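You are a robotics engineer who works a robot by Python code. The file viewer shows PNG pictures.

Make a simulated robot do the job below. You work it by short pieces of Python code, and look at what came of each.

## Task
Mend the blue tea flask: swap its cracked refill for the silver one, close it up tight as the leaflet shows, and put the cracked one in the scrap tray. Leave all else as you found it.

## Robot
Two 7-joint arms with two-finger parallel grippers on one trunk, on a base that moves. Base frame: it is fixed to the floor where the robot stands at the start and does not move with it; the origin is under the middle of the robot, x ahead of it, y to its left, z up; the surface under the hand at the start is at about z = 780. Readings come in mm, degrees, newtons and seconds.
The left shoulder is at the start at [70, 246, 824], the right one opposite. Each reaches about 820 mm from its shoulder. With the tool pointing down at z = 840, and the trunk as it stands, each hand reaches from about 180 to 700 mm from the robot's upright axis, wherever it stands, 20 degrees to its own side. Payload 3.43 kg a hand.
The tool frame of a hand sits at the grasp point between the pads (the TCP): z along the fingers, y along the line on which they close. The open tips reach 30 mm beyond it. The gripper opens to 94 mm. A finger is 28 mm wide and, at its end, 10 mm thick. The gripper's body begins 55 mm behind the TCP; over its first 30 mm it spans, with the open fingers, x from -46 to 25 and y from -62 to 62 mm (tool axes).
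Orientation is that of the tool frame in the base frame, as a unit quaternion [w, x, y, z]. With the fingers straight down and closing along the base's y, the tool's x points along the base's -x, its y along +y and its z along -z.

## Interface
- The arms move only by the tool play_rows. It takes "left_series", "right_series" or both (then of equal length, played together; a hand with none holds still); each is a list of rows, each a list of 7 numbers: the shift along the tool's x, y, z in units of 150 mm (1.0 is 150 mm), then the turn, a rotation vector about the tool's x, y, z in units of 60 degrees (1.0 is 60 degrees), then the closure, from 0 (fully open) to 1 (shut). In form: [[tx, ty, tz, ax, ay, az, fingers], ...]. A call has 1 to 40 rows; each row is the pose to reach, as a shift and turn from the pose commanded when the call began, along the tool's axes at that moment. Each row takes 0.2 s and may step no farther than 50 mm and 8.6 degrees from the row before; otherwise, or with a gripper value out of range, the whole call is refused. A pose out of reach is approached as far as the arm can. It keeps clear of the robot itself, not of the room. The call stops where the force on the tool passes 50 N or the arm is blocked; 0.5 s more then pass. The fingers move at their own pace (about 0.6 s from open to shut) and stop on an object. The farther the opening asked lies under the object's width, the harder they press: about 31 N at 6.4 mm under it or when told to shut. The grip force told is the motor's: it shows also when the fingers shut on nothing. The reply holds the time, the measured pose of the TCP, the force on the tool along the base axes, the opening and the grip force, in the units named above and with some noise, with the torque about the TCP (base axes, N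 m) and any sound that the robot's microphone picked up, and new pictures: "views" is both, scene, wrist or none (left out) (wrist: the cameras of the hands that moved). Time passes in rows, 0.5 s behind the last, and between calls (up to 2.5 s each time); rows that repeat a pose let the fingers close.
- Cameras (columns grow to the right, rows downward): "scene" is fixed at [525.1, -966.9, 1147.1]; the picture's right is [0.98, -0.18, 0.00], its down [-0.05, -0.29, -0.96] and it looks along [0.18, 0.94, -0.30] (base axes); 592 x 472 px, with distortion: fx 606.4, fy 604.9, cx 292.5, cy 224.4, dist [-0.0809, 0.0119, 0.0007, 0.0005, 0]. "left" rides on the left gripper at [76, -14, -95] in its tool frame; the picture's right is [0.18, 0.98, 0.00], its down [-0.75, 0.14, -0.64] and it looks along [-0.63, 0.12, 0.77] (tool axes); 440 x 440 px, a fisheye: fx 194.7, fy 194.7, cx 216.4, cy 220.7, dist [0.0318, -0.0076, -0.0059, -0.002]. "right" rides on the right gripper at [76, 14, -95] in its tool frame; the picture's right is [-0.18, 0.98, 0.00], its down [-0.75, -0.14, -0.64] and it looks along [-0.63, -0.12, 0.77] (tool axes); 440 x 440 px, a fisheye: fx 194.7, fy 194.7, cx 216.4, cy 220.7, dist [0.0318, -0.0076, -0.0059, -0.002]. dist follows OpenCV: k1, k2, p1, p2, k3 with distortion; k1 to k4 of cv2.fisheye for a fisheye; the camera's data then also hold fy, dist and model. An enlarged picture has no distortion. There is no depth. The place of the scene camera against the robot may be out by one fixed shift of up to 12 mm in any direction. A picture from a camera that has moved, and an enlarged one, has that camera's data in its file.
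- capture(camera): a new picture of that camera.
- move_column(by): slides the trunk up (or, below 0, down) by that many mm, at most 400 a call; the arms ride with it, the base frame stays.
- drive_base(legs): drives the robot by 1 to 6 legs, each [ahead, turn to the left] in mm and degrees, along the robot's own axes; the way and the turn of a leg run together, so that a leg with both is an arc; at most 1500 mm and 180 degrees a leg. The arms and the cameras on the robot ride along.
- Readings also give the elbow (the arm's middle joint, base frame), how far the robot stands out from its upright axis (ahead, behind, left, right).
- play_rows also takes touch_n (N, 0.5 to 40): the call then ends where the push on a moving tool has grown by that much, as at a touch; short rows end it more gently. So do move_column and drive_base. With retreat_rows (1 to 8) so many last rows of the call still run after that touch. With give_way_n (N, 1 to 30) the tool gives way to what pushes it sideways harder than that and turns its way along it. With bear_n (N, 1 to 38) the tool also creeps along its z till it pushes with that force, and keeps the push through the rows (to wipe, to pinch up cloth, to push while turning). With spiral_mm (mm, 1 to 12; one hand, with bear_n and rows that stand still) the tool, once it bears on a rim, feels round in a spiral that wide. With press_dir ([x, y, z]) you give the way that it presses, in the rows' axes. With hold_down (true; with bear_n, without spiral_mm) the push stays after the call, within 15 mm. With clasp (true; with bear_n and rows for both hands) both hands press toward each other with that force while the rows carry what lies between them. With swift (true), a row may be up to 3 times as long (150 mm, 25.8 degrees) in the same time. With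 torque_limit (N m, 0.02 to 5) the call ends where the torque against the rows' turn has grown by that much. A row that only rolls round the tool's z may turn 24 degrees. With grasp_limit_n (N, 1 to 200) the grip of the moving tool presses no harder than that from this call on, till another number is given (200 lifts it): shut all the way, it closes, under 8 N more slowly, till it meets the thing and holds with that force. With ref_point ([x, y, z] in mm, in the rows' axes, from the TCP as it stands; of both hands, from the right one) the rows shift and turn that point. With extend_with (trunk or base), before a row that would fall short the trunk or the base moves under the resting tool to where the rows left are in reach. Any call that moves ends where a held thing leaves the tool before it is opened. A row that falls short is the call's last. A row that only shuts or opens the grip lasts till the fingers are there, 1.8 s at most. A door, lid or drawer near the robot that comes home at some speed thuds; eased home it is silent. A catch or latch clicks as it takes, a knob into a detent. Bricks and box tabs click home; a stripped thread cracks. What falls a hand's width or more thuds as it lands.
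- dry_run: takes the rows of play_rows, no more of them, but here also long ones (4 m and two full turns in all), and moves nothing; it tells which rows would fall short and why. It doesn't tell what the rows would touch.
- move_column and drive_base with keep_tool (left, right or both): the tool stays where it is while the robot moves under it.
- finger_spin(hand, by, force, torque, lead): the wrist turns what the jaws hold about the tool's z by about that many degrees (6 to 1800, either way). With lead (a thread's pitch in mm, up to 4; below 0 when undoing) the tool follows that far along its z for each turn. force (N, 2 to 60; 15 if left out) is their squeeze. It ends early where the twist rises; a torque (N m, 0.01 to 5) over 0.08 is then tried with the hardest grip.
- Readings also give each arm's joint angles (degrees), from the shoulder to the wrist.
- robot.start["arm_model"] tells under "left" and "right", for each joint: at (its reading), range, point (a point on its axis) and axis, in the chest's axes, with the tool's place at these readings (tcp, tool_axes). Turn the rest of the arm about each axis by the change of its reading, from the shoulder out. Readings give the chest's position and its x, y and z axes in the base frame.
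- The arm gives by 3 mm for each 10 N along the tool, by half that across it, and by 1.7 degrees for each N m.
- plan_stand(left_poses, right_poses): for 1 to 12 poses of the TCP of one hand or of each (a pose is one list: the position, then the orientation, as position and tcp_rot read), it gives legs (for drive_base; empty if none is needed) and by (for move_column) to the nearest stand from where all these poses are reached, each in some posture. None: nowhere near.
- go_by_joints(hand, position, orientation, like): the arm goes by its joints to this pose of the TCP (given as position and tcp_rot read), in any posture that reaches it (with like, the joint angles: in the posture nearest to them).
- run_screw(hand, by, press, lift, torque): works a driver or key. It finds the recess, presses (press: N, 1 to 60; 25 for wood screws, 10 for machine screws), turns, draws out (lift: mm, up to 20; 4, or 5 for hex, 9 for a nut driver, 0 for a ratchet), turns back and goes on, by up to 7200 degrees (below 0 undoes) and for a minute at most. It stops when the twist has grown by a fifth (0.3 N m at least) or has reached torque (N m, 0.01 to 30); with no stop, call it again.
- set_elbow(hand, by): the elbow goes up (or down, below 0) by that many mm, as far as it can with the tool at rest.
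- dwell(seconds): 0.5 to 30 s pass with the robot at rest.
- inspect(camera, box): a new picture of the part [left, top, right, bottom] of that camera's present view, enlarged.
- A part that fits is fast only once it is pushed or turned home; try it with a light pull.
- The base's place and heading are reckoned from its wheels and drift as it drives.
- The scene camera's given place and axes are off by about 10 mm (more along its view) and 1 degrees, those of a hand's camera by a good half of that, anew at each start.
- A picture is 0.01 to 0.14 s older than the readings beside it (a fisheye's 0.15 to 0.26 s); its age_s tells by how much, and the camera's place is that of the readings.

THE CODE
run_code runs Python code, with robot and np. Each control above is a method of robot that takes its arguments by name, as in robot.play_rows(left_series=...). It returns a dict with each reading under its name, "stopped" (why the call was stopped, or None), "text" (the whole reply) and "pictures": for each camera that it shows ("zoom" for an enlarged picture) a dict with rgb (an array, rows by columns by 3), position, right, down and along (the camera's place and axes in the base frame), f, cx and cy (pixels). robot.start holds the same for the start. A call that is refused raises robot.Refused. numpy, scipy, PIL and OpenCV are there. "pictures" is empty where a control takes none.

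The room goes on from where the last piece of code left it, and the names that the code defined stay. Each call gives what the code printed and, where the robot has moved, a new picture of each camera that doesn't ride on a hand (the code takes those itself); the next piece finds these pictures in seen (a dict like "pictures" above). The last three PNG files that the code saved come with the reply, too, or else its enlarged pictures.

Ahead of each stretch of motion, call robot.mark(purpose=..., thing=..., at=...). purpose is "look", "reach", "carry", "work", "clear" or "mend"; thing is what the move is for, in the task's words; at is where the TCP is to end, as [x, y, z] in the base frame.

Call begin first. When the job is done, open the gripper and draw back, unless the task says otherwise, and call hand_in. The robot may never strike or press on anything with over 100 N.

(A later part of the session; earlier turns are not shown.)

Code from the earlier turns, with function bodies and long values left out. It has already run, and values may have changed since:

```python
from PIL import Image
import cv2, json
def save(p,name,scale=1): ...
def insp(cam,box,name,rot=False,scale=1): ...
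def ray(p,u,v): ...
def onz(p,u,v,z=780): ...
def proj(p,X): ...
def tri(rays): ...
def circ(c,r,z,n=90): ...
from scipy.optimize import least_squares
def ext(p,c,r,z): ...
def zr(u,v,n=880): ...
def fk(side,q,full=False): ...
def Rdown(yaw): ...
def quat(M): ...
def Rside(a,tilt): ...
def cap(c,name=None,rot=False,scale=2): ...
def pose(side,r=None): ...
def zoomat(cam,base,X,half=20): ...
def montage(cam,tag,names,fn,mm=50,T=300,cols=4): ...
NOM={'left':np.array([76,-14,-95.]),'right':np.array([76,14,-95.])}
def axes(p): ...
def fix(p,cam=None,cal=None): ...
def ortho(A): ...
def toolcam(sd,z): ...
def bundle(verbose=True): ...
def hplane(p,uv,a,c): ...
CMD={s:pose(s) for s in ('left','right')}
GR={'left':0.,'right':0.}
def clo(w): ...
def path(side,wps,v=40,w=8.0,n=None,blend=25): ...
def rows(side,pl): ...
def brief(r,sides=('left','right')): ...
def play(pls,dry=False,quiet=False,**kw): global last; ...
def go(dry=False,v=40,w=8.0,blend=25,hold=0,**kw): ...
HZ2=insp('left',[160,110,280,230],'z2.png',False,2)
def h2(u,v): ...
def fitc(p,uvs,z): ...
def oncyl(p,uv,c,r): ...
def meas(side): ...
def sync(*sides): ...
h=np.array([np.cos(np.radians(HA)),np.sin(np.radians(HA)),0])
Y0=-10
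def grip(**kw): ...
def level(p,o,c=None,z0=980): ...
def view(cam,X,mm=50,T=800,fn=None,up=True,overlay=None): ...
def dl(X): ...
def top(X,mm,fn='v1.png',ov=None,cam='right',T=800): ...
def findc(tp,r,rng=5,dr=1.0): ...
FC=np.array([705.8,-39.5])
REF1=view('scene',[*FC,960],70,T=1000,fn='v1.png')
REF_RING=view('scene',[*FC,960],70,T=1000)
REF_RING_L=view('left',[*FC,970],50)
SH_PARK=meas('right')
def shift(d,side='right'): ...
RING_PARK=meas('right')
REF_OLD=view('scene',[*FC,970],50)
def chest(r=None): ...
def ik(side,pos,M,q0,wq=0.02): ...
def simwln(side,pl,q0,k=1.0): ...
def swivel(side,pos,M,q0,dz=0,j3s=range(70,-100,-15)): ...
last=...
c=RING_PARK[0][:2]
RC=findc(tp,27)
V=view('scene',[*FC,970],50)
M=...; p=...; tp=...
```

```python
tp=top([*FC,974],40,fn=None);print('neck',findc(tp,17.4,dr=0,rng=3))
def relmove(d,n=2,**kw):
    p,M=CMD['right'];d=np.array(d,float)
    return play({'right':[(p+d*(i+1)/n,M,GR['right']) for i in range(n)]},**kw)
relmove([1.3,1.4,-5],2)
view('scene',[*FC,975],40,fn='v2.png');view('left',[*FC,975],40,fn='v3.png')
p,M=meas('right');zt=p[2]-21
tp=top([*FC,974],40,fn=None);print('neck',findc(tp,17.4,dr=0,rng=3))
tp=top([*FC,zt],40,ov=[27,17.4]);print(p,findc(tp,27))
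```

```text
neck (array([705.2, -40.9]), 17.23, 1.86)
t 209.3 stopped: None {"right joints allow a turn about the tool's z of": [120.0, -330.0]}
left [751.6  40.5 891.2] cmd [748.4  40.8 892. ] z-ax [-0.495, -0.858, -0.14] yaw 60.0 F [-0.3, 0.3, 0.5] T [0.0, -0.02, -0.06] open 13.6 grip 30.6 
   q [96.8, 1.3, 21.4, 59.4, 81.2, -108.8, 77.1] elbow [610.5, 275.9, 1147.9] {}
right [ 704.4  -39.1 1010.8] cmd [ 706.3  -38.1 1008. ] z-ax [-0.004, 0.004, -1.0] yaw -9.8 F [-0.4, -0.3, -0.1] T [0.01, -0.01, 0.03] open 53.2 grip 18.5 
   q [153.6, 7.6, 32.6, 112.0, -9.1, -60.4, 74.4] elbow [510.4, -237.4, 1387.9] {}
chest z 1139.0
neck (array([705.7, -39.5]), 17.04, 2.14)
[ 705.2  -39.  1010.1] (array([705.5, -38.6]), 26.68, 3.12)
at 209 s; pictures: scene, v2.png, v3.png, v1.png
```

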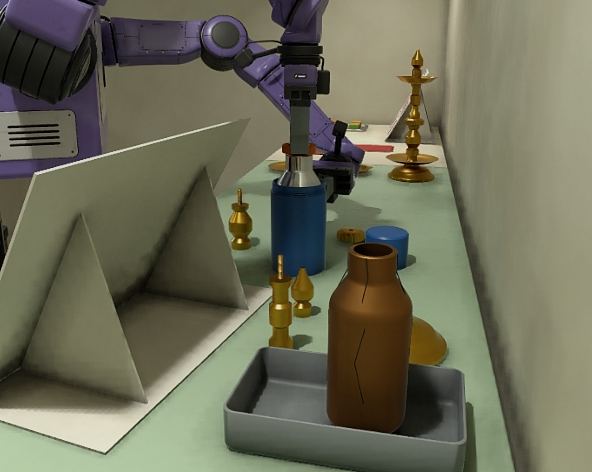

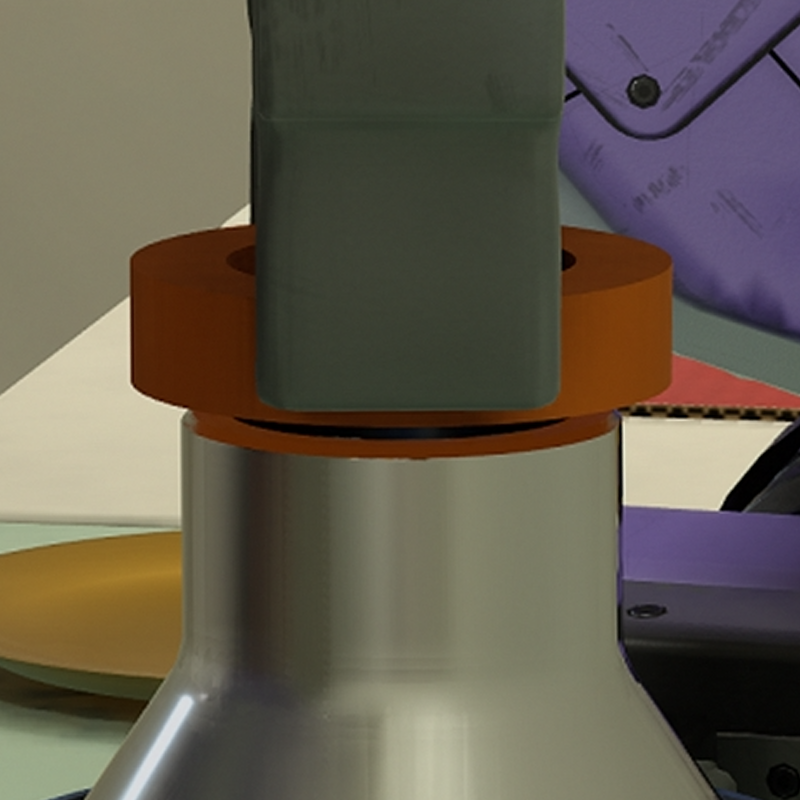

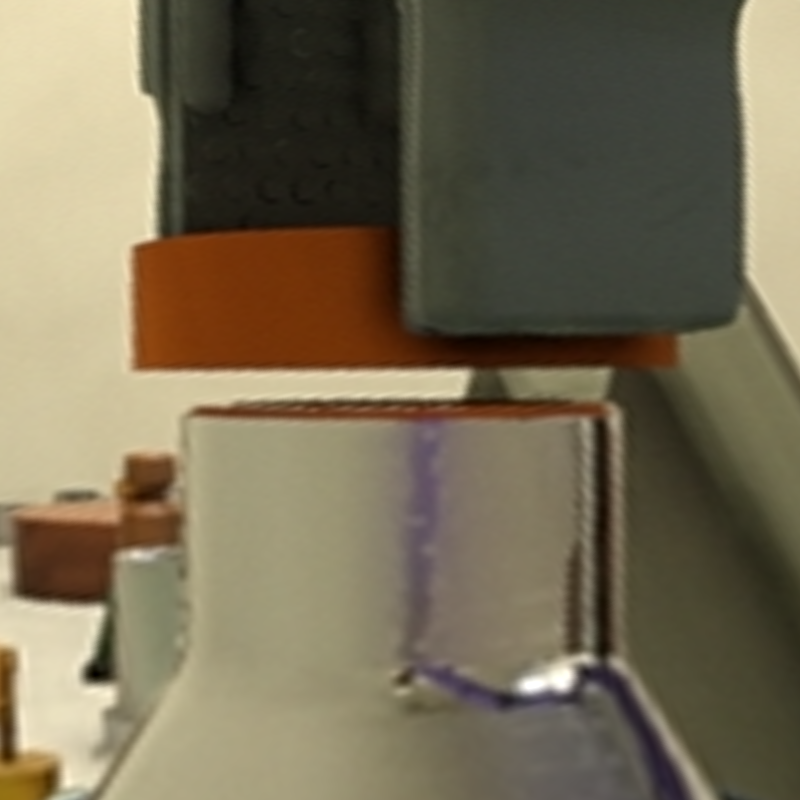

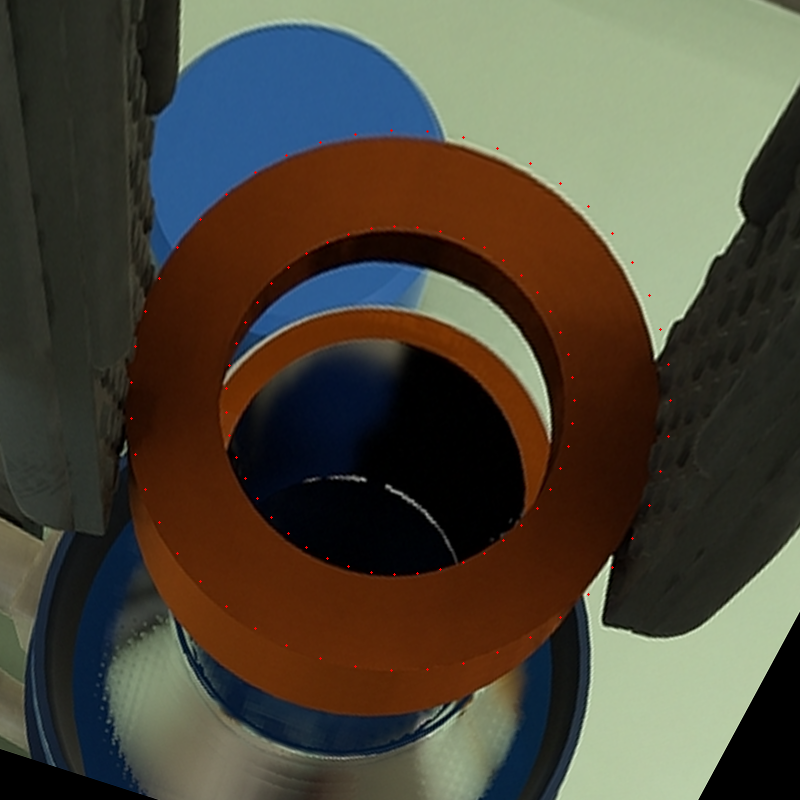

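```python
robot.mark(purpose="work",thing="orange sealing ring",at=[*map(float,FC),998])
p,M=CMD['right']
play({'right':[(p+[0,-0.5,-d],M,1.0) for d in (2,4,6,8,10,12,13.5,15,16.5)]},touch_n=6)
V=view('scene',[*FC,960],70,T=1000);Image.fromarray(np.hstack([REF_RING['rgb'][250:750,200:800],V['rgb'][250:750,200:800]])).save('v2.png')
V=view('left',[*FC,970],50);Image.fromarray(np.hstack([REF_RING_L['rgb'][200:600,100:700],V['rgb'][200:600,100:700]])).save('v3.png')
```

```text
t 211.6 stopped: stopped in row 9 (right hand): the force on the tool changed by as much as was asked; the commanded pose now lies on the row's line, as far along as the tool got {"right joints allow a turn about the tool's z of": [110.0, -330.0], 'stopped in row 9 (right hand)': "the force on the tool changed by as much as was asked; the commanded pose now lies on the row's line, as far along as the tool got"}
left [751.5  40.6 891.2] cmd [748.4  40.8 892. ] z-ax [-0.492, -0.859, -0.14] yaw 60.2 F [0.1, 0.1, -0.4] T [0.04, 0.04, 0.02] open 13.6 grip 30.9 
   q [96.8, 1.3, 21.3, 59.4, 81.2, -108.8, 77.1] elbow [610.5, 275.9, 1147.9] {}
right [ 706.2  -39.1 1001.2] cmd [ 706.2  -39.1 1001.2] z-ax [-0.004, 0.002, -1.0] yaw -9.6 F [0.1, -0.1, 0.5] T [0.01, 0.0, 0.01] open 53.2 grip 18.7 
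   q [152.6, 6.8, 32.0, 112.4, -10.0, -58.4, 73.9] elbow [514.4, -236.9, 1385.2] {}
chest z 1138.9
at 212 s; pictures: scene, v2.png, v3.png
```

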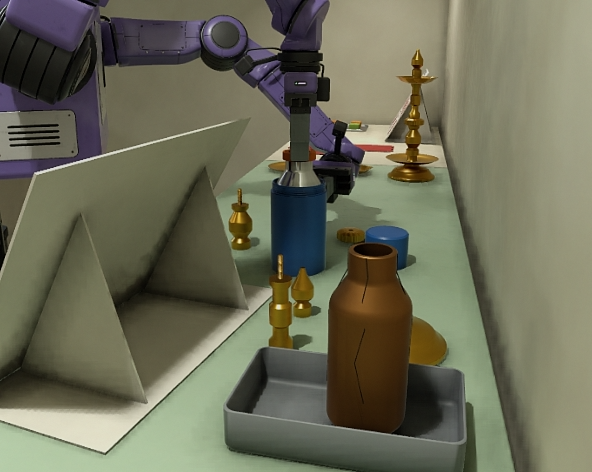

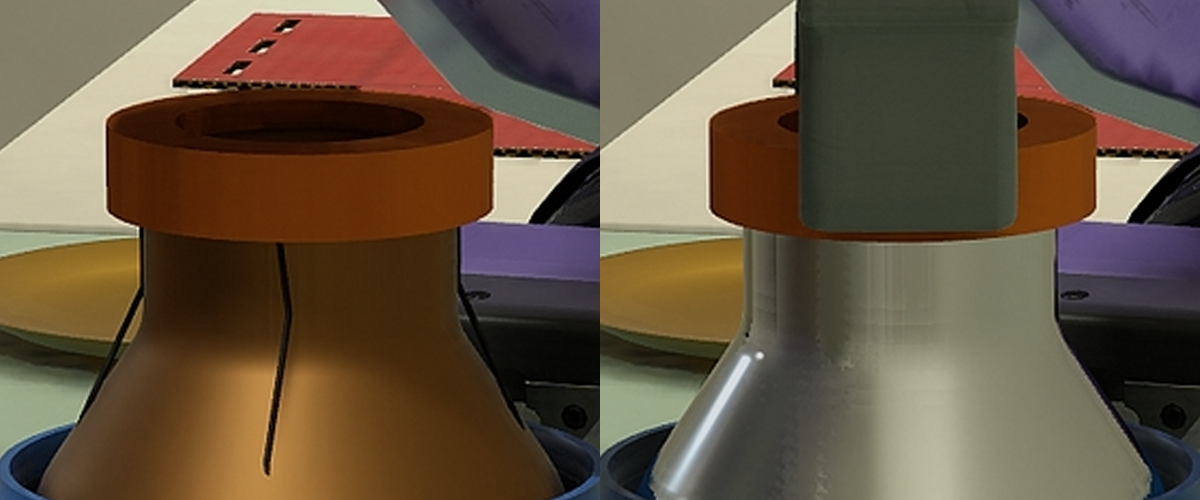

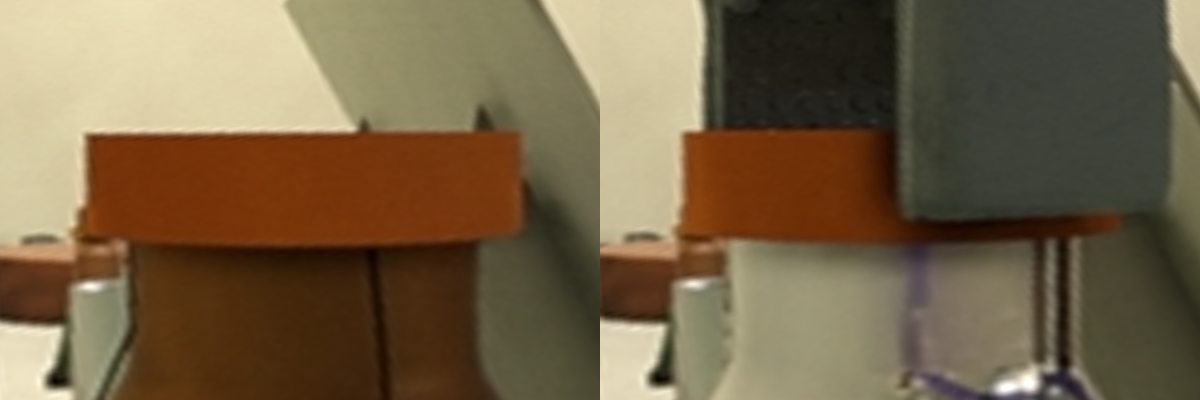

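```python
p,M=CMD['right']
robot.mark(purpose="clear",thing="orange sealing ring",at=[*map(float,FC),1045])
grip(right=70,quiet=True)
c=SH_PARK[0][:2]
robot.mark(purpose="reach",thing="flask shoulder",at=[*map(float,SH_PARK[0])])
wps=[([*p[:2],1050],Rdown(Y0),76),([540,45,1050],Rdown(35),82),([*c,960],Rdown(69),82),([*c,906],Rdown(69),82)]
t=go(dry=True,right=wps+[([*c,866],None,None)],v=32,blend=25)
if 'every row' in t:
    go(right=wps,v=32,blend=25)
    tp=top([*c,863],45,ov=[25,17.4]);RC=findc(tp,17.4);print(RC,findc(tp,25));print(meas('right')[0],cap('right')['position']-pose('right')[1]@NOM['right'])
V=view('scene',[*FC,960],70,T=1000);Image.fromarray(np.hstack([REF_RING['rgb'][250:750,200:800],V['rgb'][250:750,200:800]])).save('v2.png')
```

```text
dry {'right': 16} every row is in reach
t 216.1 stopped: None {"right joints allow a turn about the tool's z of": [100.0, -260.0]}
left [751.6  40.6 891.2] cmd [748.4  40.8 892. ] z-ax [-0.492, -0.859, -0.14] yaw 60.2 F [0.3, 0.6, 0.8] T [0.01, 0.02, -0.03] open 13.6 grip 31.6 
   q [96.7, 1.3, 21.4, 59.3, 81.2, -108.8, 77.1] elbow [610.5, 275.9, 1147.9] {}
right [511.8  42.  907.8] cmd [513.2  43.1 906. ] z-ax [-0.001, -0.003, -1.0] yaw 68.7 F [0.0, 0.4, 0.1] T [-0.03, -0.02, -0.01] open 82.2 grip 0.1 
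   q [140.0, -3.2, 57.7, 131.0, -46.2, -44.3, 50.0] elbow [554.2, -174.1, 1350.3] {}
chest z 1139.2
(array([515. ,  41.1]), 17.11, 5.39) (array([515. ,  41.2]), 24.57, 3.61)
[513.   41.8 906.8] [514.1  41.4 905.7]
at 216 s; pictures: scene, v1.png, v2.png
```

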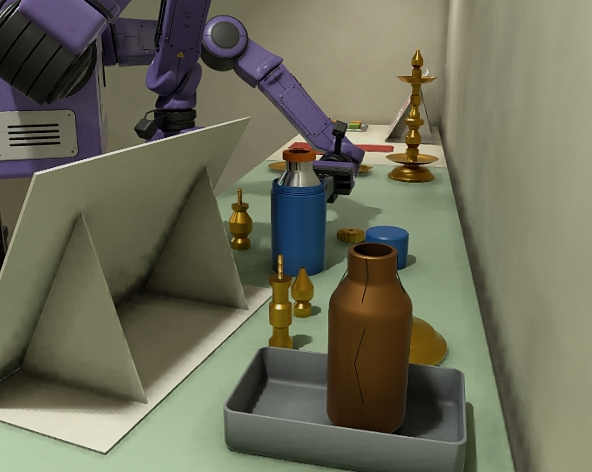

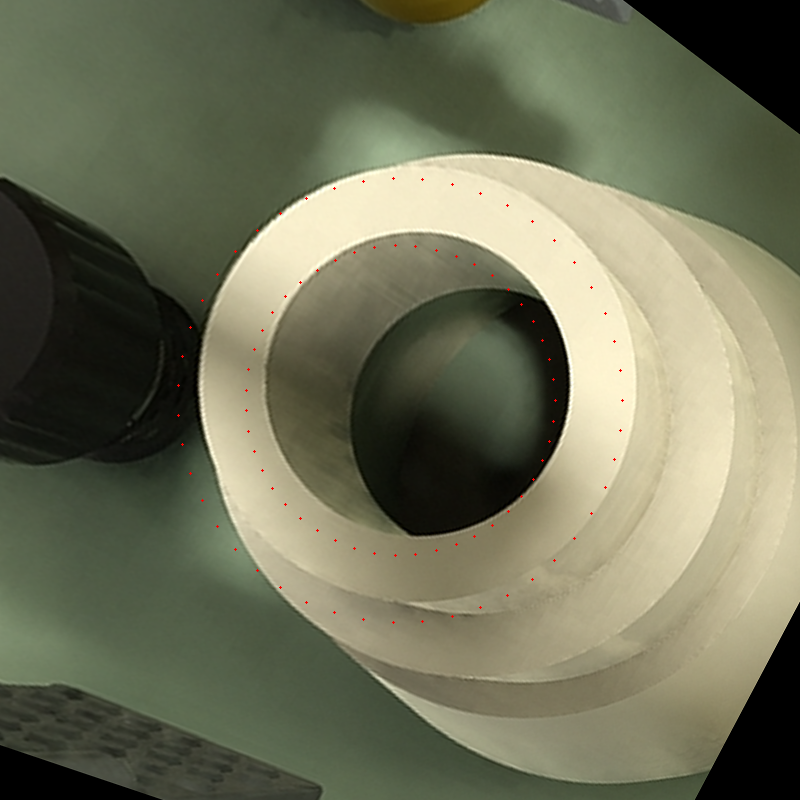

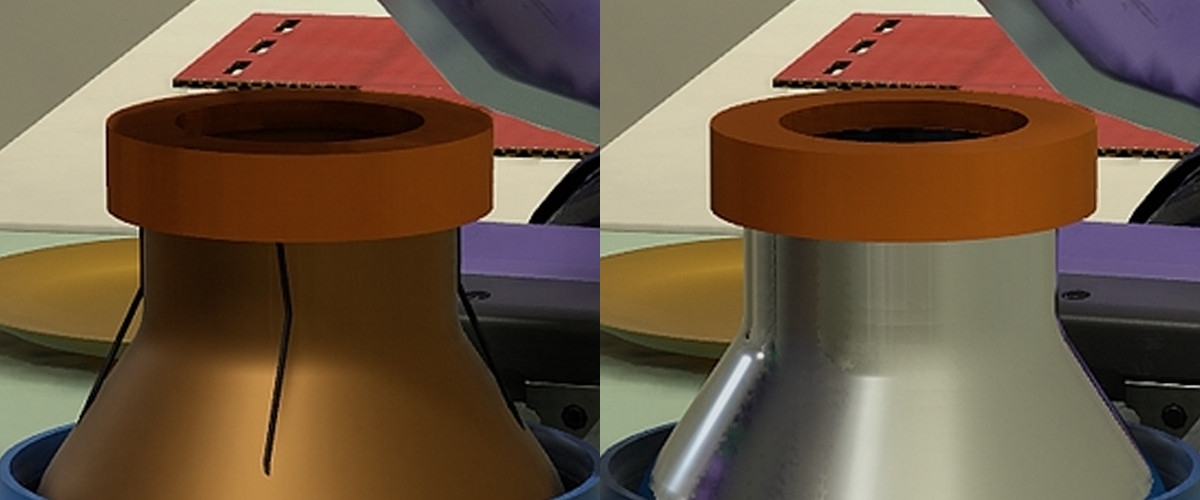

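```python
p=shift([1.0,0.6,0]);p[2]=865.5
go(right=[(p,Rdown(69),78)],v=20)
p,M=CMD['right']
play({'right':[(p,M,1.0)]*2},grasp_limit_n=200)
if 63<last['right_opening']<68:
    robot.mark(purpose="carry",thing="flask shoulder",at=[*map(float,FC),1009])
    wps=[([*p[:2],1000],None,None),([560,30,1105],Rdown(105),None),([705.5,-39.3,1105],Rdown(170),None),([705.5,-39.3,1024],Rdown(170),None)]
    t=go(dry=True,right=wps,v=30,blend=22)
    if 'every row' in t:
        go(right=wps,v=30,blend=22)
        view('scene',[*FC,945],60,fn='v2.png');view('left',[*FC,940],60,fn='v3.png')
        p,M=meas('right');zt=p[2]-3.5
        tp=top([*FC,zt],40,ov=[25,17.4]);print(p,cap('right')['position']-M@NOM['right'],findc(tp,17.4),findc(tp,25))
```

```text
t 217.3 stopped: None {"right joints allow a turn about the tool's z of": [30.0, -250.0]}
left [751.6  40.6 891.2] cmd [748.4  40.8 892. ] z-ax [-0.492, -0.859, -0.14] yaw 60.2 F [-0.2, 0.0, 0.6] T [0.02, -0.01, 0.0] open 13.6 grip 30.8 
   q [96.7, 1.3, 21.4, 59.3, 81.2, -108.8, 77.1] elbow [610.5, 275.9, 1147.9] {}
right [512.8  43.4 864.4] cmd [514.2  43.7 865.5] z-ax [-0.001, -0.003, -1.0] yaw 68.7 F [-0.4, 0.2, -0.4] T [0.0, 0.05, -0.01] open 79.3 grip 0.0 
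   q [136.6, -10.0, 53.2, 129.0, -54.2, -37.1, 53.2] elbow [555.0, -143.5, 1334.7] {}
chest z 1139.3
t 218.3 stopped: None {"right joints allow a turn about the tool's z of": [30.0, -250.0]}
left [751.7  40.6 891.2] cmd [748.4  40.8 892. ] z-ax [-0.492, -0.859, -0.14] yaw 60.2 F [-0.2, 0.2, 0.1] T [-0.01, 0.01, 0.0] open 13.6 grip 30.8 
   q [96.7, 1.3, 21.4, 59.3, 81.2, -108.8, 77.1] elbow [610.5, 275.9, 1147.9] {'left_mean force': [-0.07, 0.29, 0.42]}
right [512.9  43.3 864.3] cmd [514.2  43.7 865.5] z-ax [-0.003, -0.002, -1.0] yaw 68.8 F [0.2, -0.2, 1.0] T [0.03, 0.03, 0.01] open 65.1 grip 30.6 
   q [136.4, -9.9, 53.1, 129.0, -54.2, -37.1, 53.0] elbow [560.2, -139.1, 1329.3] {'right_mean force': [0.12, -0.06, 0.59]}
chest z 1139.3
dry {'right': 21} every row is in reach
t 223.1 stopped: None {"right joints allow a turn about the tool's z of": [310.0, -150.0]}
left [751.7  40.6 891.2] cmd [748.4  40.8 892. ] z-ax [-0.495, -0.858, -0.14] yaw 60.0 F [-0.3, -0.5, 0.4] T [0.05, 0.01, -0.03] open 13.6 grip 30.8 
   q [96.6, 1.3, 21.4, 59.2, 81.2, -108.9, 77.2] elbow [610.5, 275.9, 1147.9] {}
right [ 703.3  -39.  1022.4] cmd [ 705.5  -39.3 1024. ] z-ax [-0.002, 0.004, -1.0] yaw 169.8 F [-0.9, 0.0, -0.8] T [-0.04, -0.01, 0.01] open 65.1 grip 31.1 
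   q [107.8, 37.4, 83.4, 112.2, -40.9, -107.5, -57.0] elbow [610.2, -362.1, 1212.7] {}
chest z 1140.2
[ 704.   -40.3 1021.6] [ 704.8  -41.6 1020.7] (array([704.4, -41.7]), 17.51, 4.74) (array([704.3, -41.6]), 25.1, 3.92)
at 223 s; pictures: scene, v2.png, v3.png, v1.png
```

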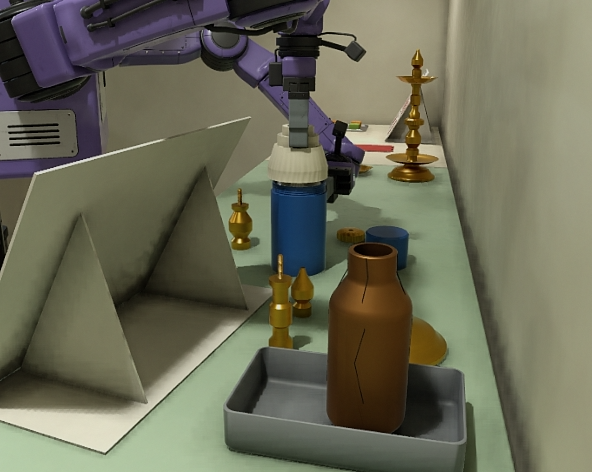

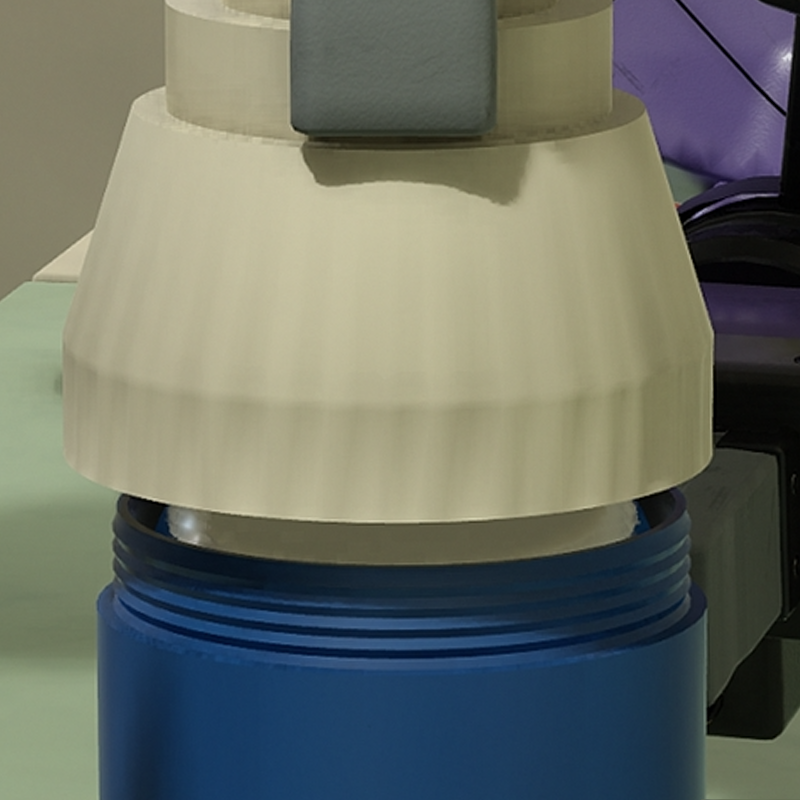

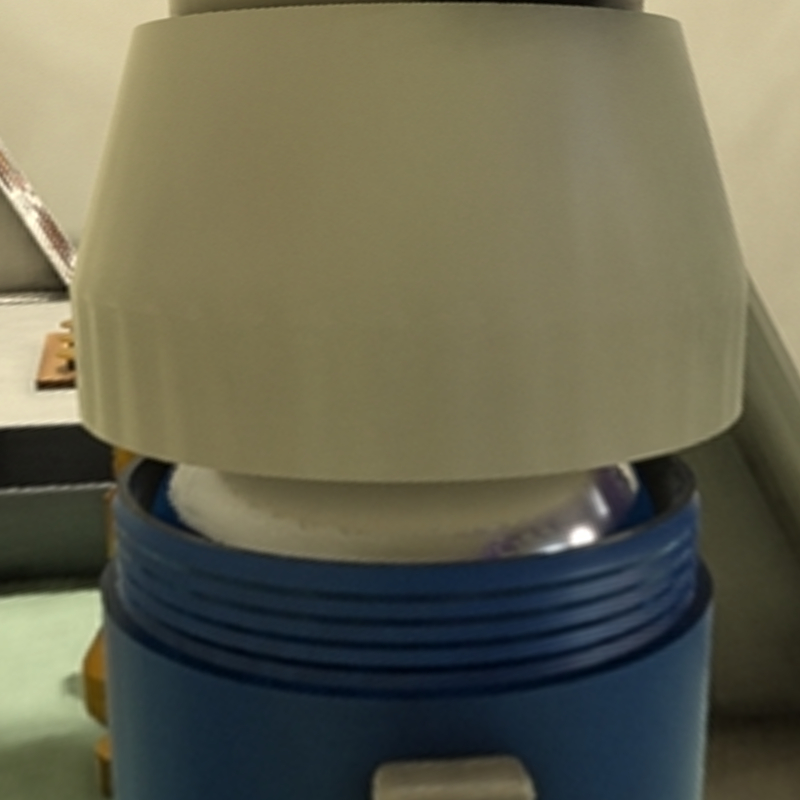

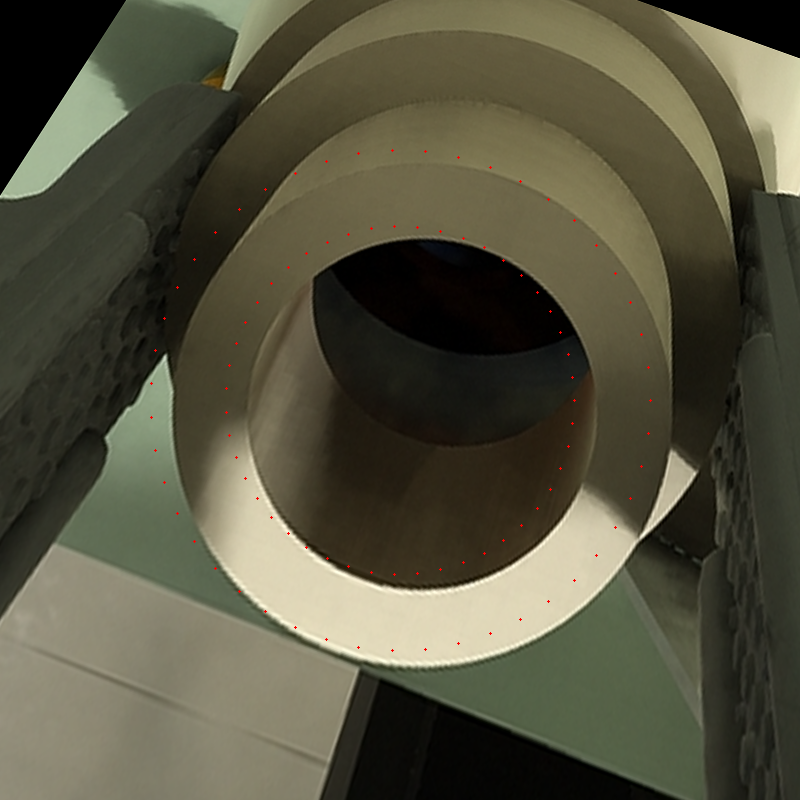

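```python
def sil(obs,r0):
    """obs: list of (view,(uL,vL),(uR,vR)) -> centre and radius of an upright cylinder"""
    def f(x):
        r=[]
        for v,a,b in obs:
            for uv,sg in((a,-1),(b,1)):
                o,d=ray(v,*uv);d2=d[:2]/np.linalg.norm(d[:2]);e=x[:2]-o[:2]
                r.append(d2[0]*e[1]-d2[1]*e[0]-sg*x[2])
        return r
    s=least_squares(f,[*FC,r0]);return np.round(s.x,2).tolist(),np.round(s.fun,2).tolist()
def edge(v,u,row,w=7,h=8):
    from scipy.ndimage import gaussian_filter1d
    pr=v['rgb'][row-h:row+h].astype(float).mean(0);g=np.linalg.norm(gaussian_filter1d(pr,1.5,axis=0,order=1),axis=1)
    i=u-w+np.argmax(g[u-w:u+w+1]);return (i+0.5*(g[i-1]-g[i+1])/(g[i-1]-2*g[i]+g[i+1]),row)
Vs=view('scene',[*FC,945],60);Vl=view('left',[*FC,940],60)
print('shoulder',sil([(Vs,edge(Vs,63,420),edge(Vs,714,420)),(Vl,edge(Vl,76,380),edge(Vl,743,380))],48))
print('body',sil([(Vs,edge(Vs,97,650),edge(Vs,707,740)),(Vl,edge(Vl,103,615),edge(Vl,713,615))],46))
```

```text
shoulder ([703.63, -40.43, 48.53], [-0.02, 0.15, 0.15, -0.02])
body ([705.81, -38.88, 45.55], [-0.06, 0.4, 0.39, -0.07])
at 223 s; pictures: 359_zoom.png, 361_zoom.png
```

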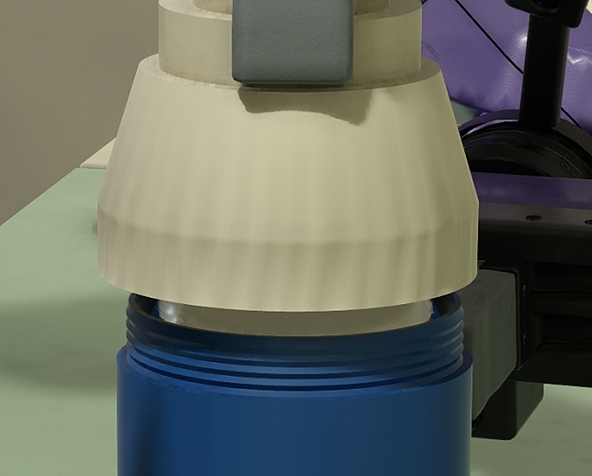

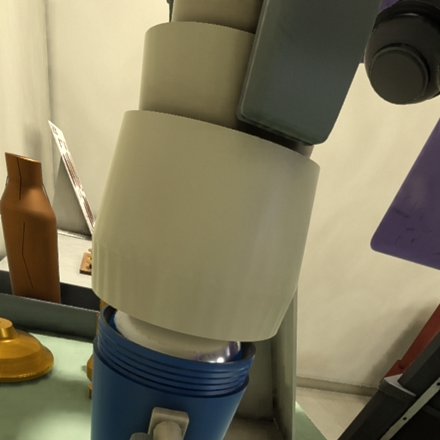

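```python
def autosil(c,r,z,w=9,Vs=None,Vl=None,mm=60):
    Vs=Vs or view('scene',[*FC,z],mm);Vl=Vl or view('left',[*FC,z],mm);obs=[]
    for v in (Vs,Vl):
        q=proj(v,circ(c,r,z,720));a=q[q[:,0].argmin()];b=q[q[:,0].argmax()]
        obs.append((v,edge(v,int(round(a[0])),int(a[1]),w),edge(v,int(round(b[0])),int(b[1]),w)))
    return sil(obs,r)
relmove([1.9,1.3,-6],2)
Vs=view('scene',[*FC,945],60,fn='v1.png');Vl=view('left',[*FC,940],60,fn='v2.png')
print(autosil([705.6,-39],48.5,938,16,Vs,Vl))
```

```text
t 223.9 stopped: None {"right joints allow a turn about the tool's z of": [310.0, -150.0]}
left [751.7  40.6 891.2] cmd [748.4  40.8 892. ] z-ax [-0.495, -0.858, -0.14] yaw 60.0 F [0.4, 0.1, 0.2] T [0.0, -0.01, 0.03] open 13.6 grip 31.2 
   q [96.8, 1.3, 21.4, 59.4, 81.2, -108.8, 77.2] elbow [610.5, 275.9, 1147.9] {}
right [ 706.2  -39.1 1014.9] cmd [ 707.4  -38.  1018. ] z-ax [-0.002, 0.004, -1.0] yaw 169.8 F [-0.1, -0.7, -1.2] T [0.01, -0.02, -0.01] open 65.1 grip 31.2 
   q [106.3, 37.1, 83.9, 111.8, -42.1, -107.6, -56.8] elbow [611.9, -362.8, 1210.3] {}
chest z 1139.3
([705.7, -38.65, 48.44], [-0.04, 0.34, 0.33, -0.05])
at 224 s; pictures: scene, v1.png, v2.png
```

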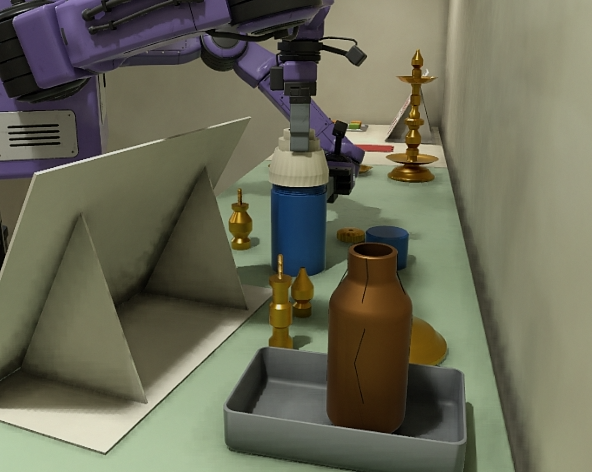

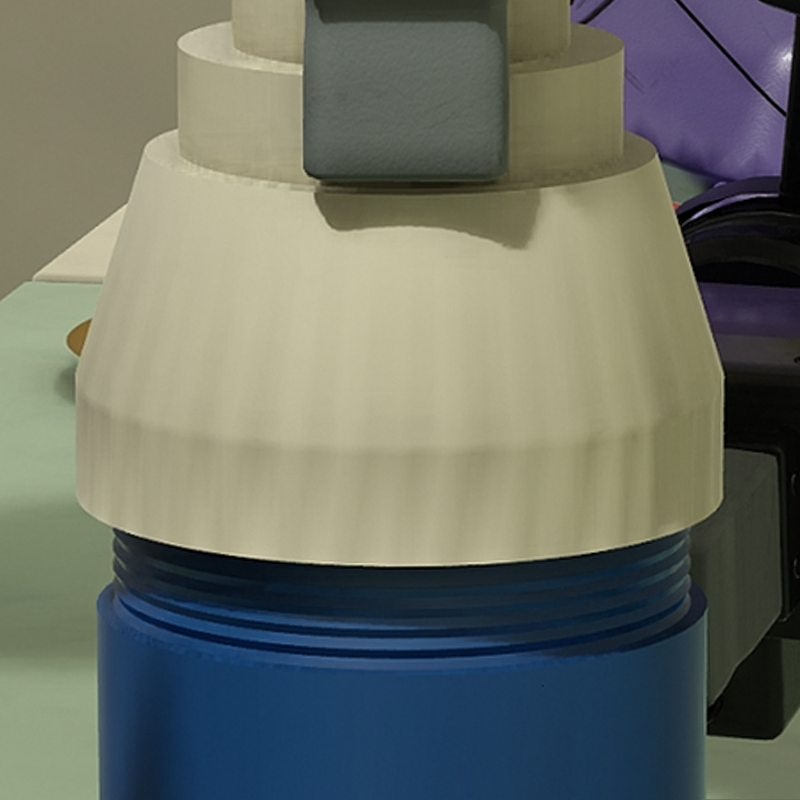

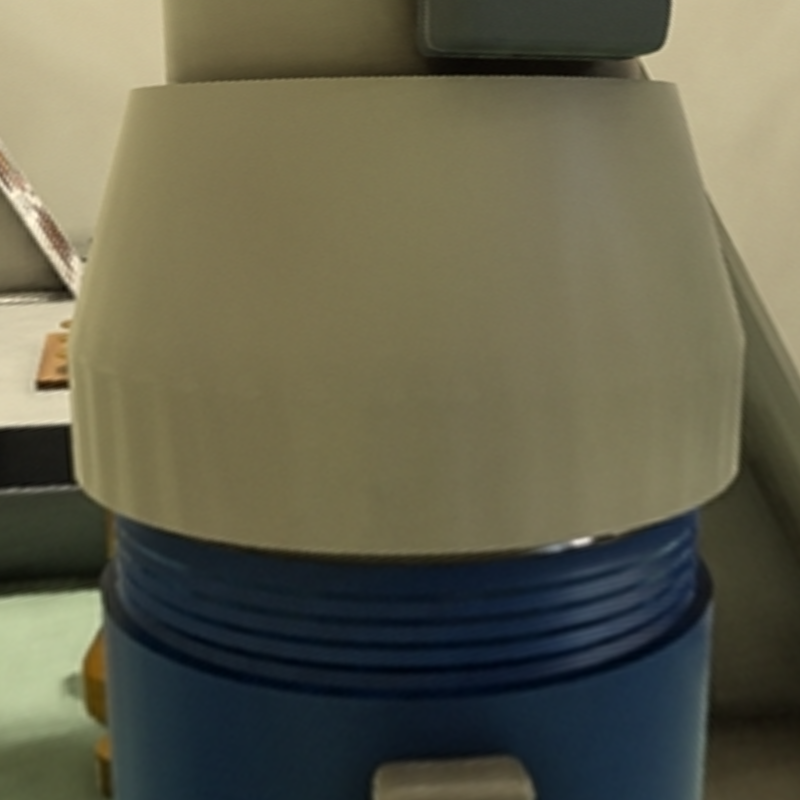

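```python
relmove([0.2,-0.1,-14],8,touch_n=5)
def shz():
    V=view('scene',[705.8,-39.5,960],70,T=1000,fn='v1.png');out=[]
    for v in (REF1,V):
        im=v['rgb'].astype(float);s=(im[:,:,0]-im[:,:,2]*0.3)
        from scipy.ndimage import gaussian_filter1d
        out.append([700+np.argmin(gaussian_filter1d(s[:,u-4:u+4].mean(1),1.5,order=1)[700:960]) for u in (250,502,754)])
    return np.round((np.array(out[0])-out[1])*0.14/0.98*0.96,2).tolist()
print('above original',shz())
```

```text
t 225.9 stopped: stopped in row 8 (right hand): the force on the tool changed by as much as was asked; the commanded pose now lies on the row's line, as far along as the tool got {"right joints allow a turn about the tool's z of": [310.0, -150.0], 'stopped in row 8 (right hand)': "the force on the tool changed by as much as was asked; the commanded pose now lies on the row's line, as far along as the tool got"}
left [751.6  40.4 891.2] cmd [748.4  40.8 892. ] z-ax [-0.493, -0.859, -0.137] yaw 60.1 F [0.6, 0.8, 0.5] T [-0.04, -0.06, -0.01] open 13.6 grip 31.1 
   q [96.8, 1.3, 21.4, 59.4, 81.2, -108.7, 77.0] elbow [610.5, 275.9, 1147.9] {}
right [ 706.6  -38.9 1009.1] cmd [ 706.6  -38.9 1009.1] z-ax [0.0, -0.0, -1.0] yaw 169.8 F [0.1, 1.2, 2.4] T [-0.11, -0.11, -0.02] open 65.1 grip 31.4 
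   q [105.8, 37.1, 83.3, 112.1, -43.4, -106.8, -57.0] elbow [609.9, -359.0, 1201.0] {}
chest z 1139.2
above original [8.78, 8.91, 8.64]
at 226 s; pictures: scene, v1.png
```

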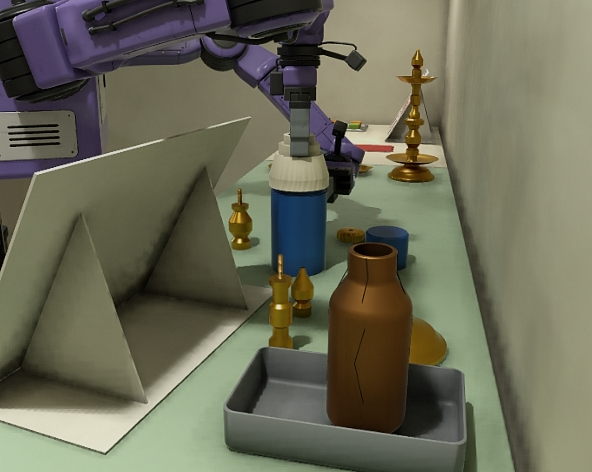

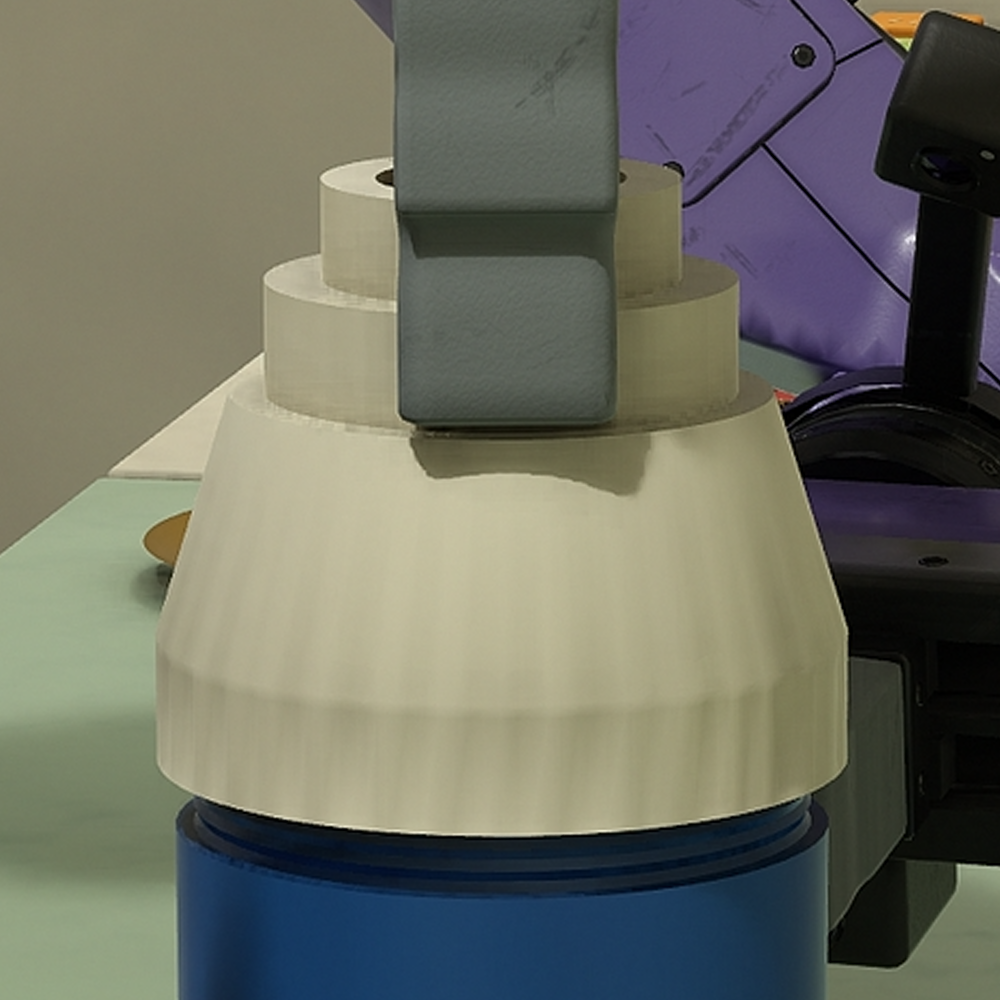

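```python
robot.mark(purpose="work",thing="flask shoulder",at=[*map(float,FC),1000])
last=robot.finger_spin(hand='right',by=1300,force=31,torque=0.6,lead=3)
brief(last)
print('above original',shz())
```

```text
t 273.8 stopped: the twist at the wrist rose to the torque asked for {'fingers rolled': 1092.0, 'strokes': 8}
left [751.   39.1 891.8] cmd [748.4  40.8 892. ] z-ax [-0.493, -0.859, -0.137] yaw 60.1 F [0.2, 0.8, 0.6] T [-0.06, -0.04, -0.09] open 13.7 grip 30.9 
   q [96.7, 1.3, 21.4, 59.3, 81.2, -108.9, 77.0] elbow [610.5, 275.9, 1147.9] {'left_mean force': [-1.15, 0.13, 0.81]}
right [703.8 -37.9 999.5] cmd [ 706.6  -38.9 1009.1] z-ax [-0.016, -0.003, -1.0] yaw 24.8 F [-0.5, -0.6, -0.8] T [0.03, 0.01, 0.01] open 81.1 grip 0.2 
   q [144.1, 17.4, 41.3, 112.0, -23.7, -67.0, 54.1] elbow [547.2, -282.1, 1354.6] {'right_mean force': [-0.77, 0.53, 0.37]}
chest z 1139.1
above original [0.27, 0.41, 0.69]
at 274 s; pictures: scene, v1.png
```

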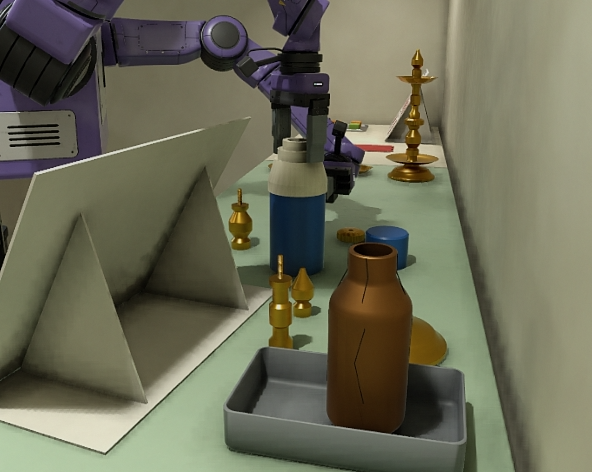

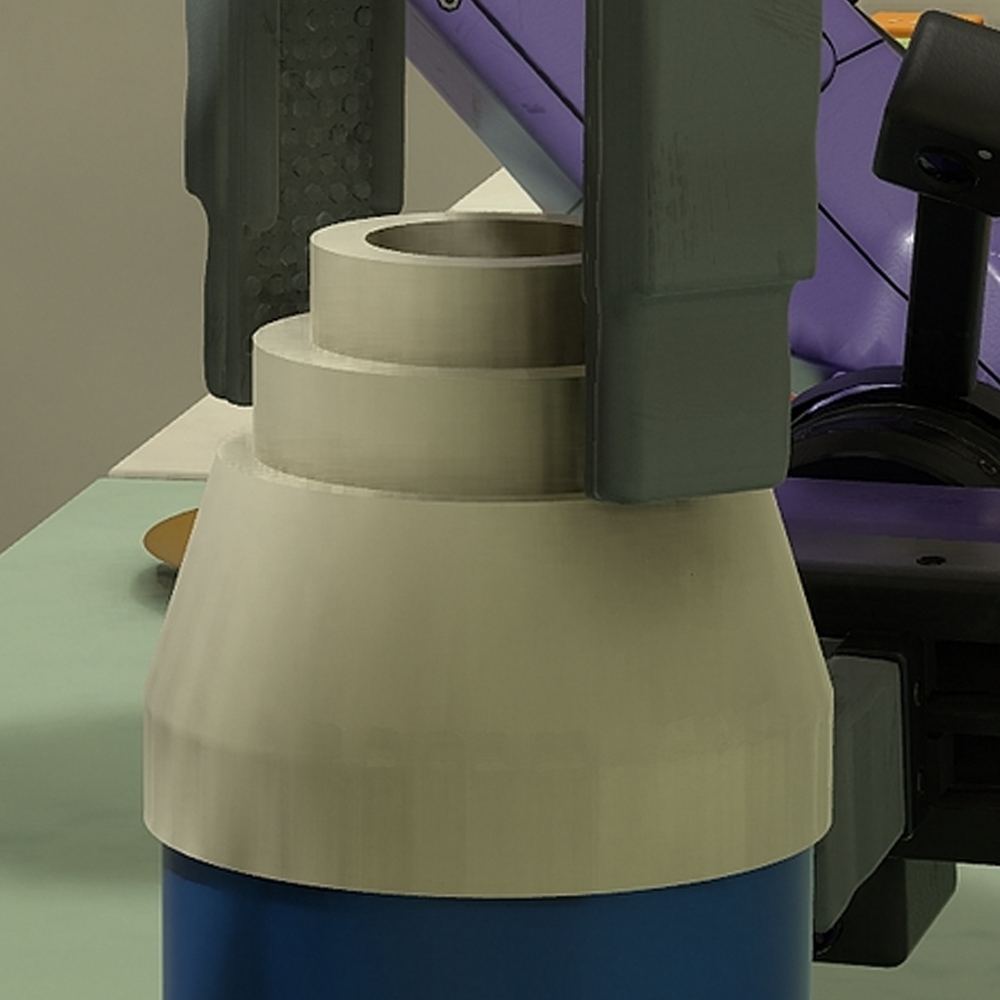

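```python
Vs=view('scene',[*FC,915],60);Vl=view('left',[*FC,915],60)
a=autosil([704,-38],48.5,922,14,Vs,Vl);b=autosil([704,-38],45.6,895,14,Vs,Vl);print(a,b)
FC2=np.array(a[0][:2])
def unroll(p,c,r,a0=60,fn=None):
    aa,zz=np.meshgrid(np.radians(a0)+np.linspace(-20,20,600)/r,np.linspace(925,885,600))
    pts=np.stack([c[0]+r*np.cos(aa.ravel()),c[1]+r*np.sin(aa.ravel()),zz.ravel()],1)
    q=proj(p,pts).astype(np.float32).reshape(600,600,2);return cv2.remap(p['rgb'],q[...,0],q[...,1],cv2.INTER_CUBIC)
Hf=fix(HZ2,'left');Hn=view('left',[*(FC2+h[:2]*46),905],55,T=1000,fn='v2.png')
def cfix(p,a,b,r):
    def f(x):
        out=[]
        for uv,sg in((a,-1),(b,1)):
            o,d=ray(p,*uv);d2=d[:2]/np.linalg.norm(d[:2]);e=x-o[:2];out.append(d2[0]*e[1]-d2[1]*e[0]-sg*r)
        return out
    return least_squares(f,FC).x
c0=cfix(Hf,h2(168,130),h2(690,220),45.6);print(c0)
q=proj(Vl,circ(FC2,45.6,895,720));a_=q[q[:,0].argmin()];b_=q[q[:,0].argmax()]
c1=cfix(Vl,edge(Vl,int(a_[0]),int(a_[1]),12),edge(Vl,int(b_[0]),int(b_[1]),12),45.6);print(c1)
Image.fromarray(np.hstack([unroll(Hf,c0,48.5),unroll(Hn,c1,48.5)])).save('v1.png')
view('scene',[*FC2,810],60,fn='v3.png');
```

```text
([704.33, -37.38, 48.38], [-0.04, 0.32, 0.31, -0.05]) ([704.33, -36.9, 45.86], [-0.06, 0.34, 0.33, -0.06])
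[704.6 -36.2]
[704.4 -36.6]
at 274 s; pictures: v2.png, v1.png, v3.png
```

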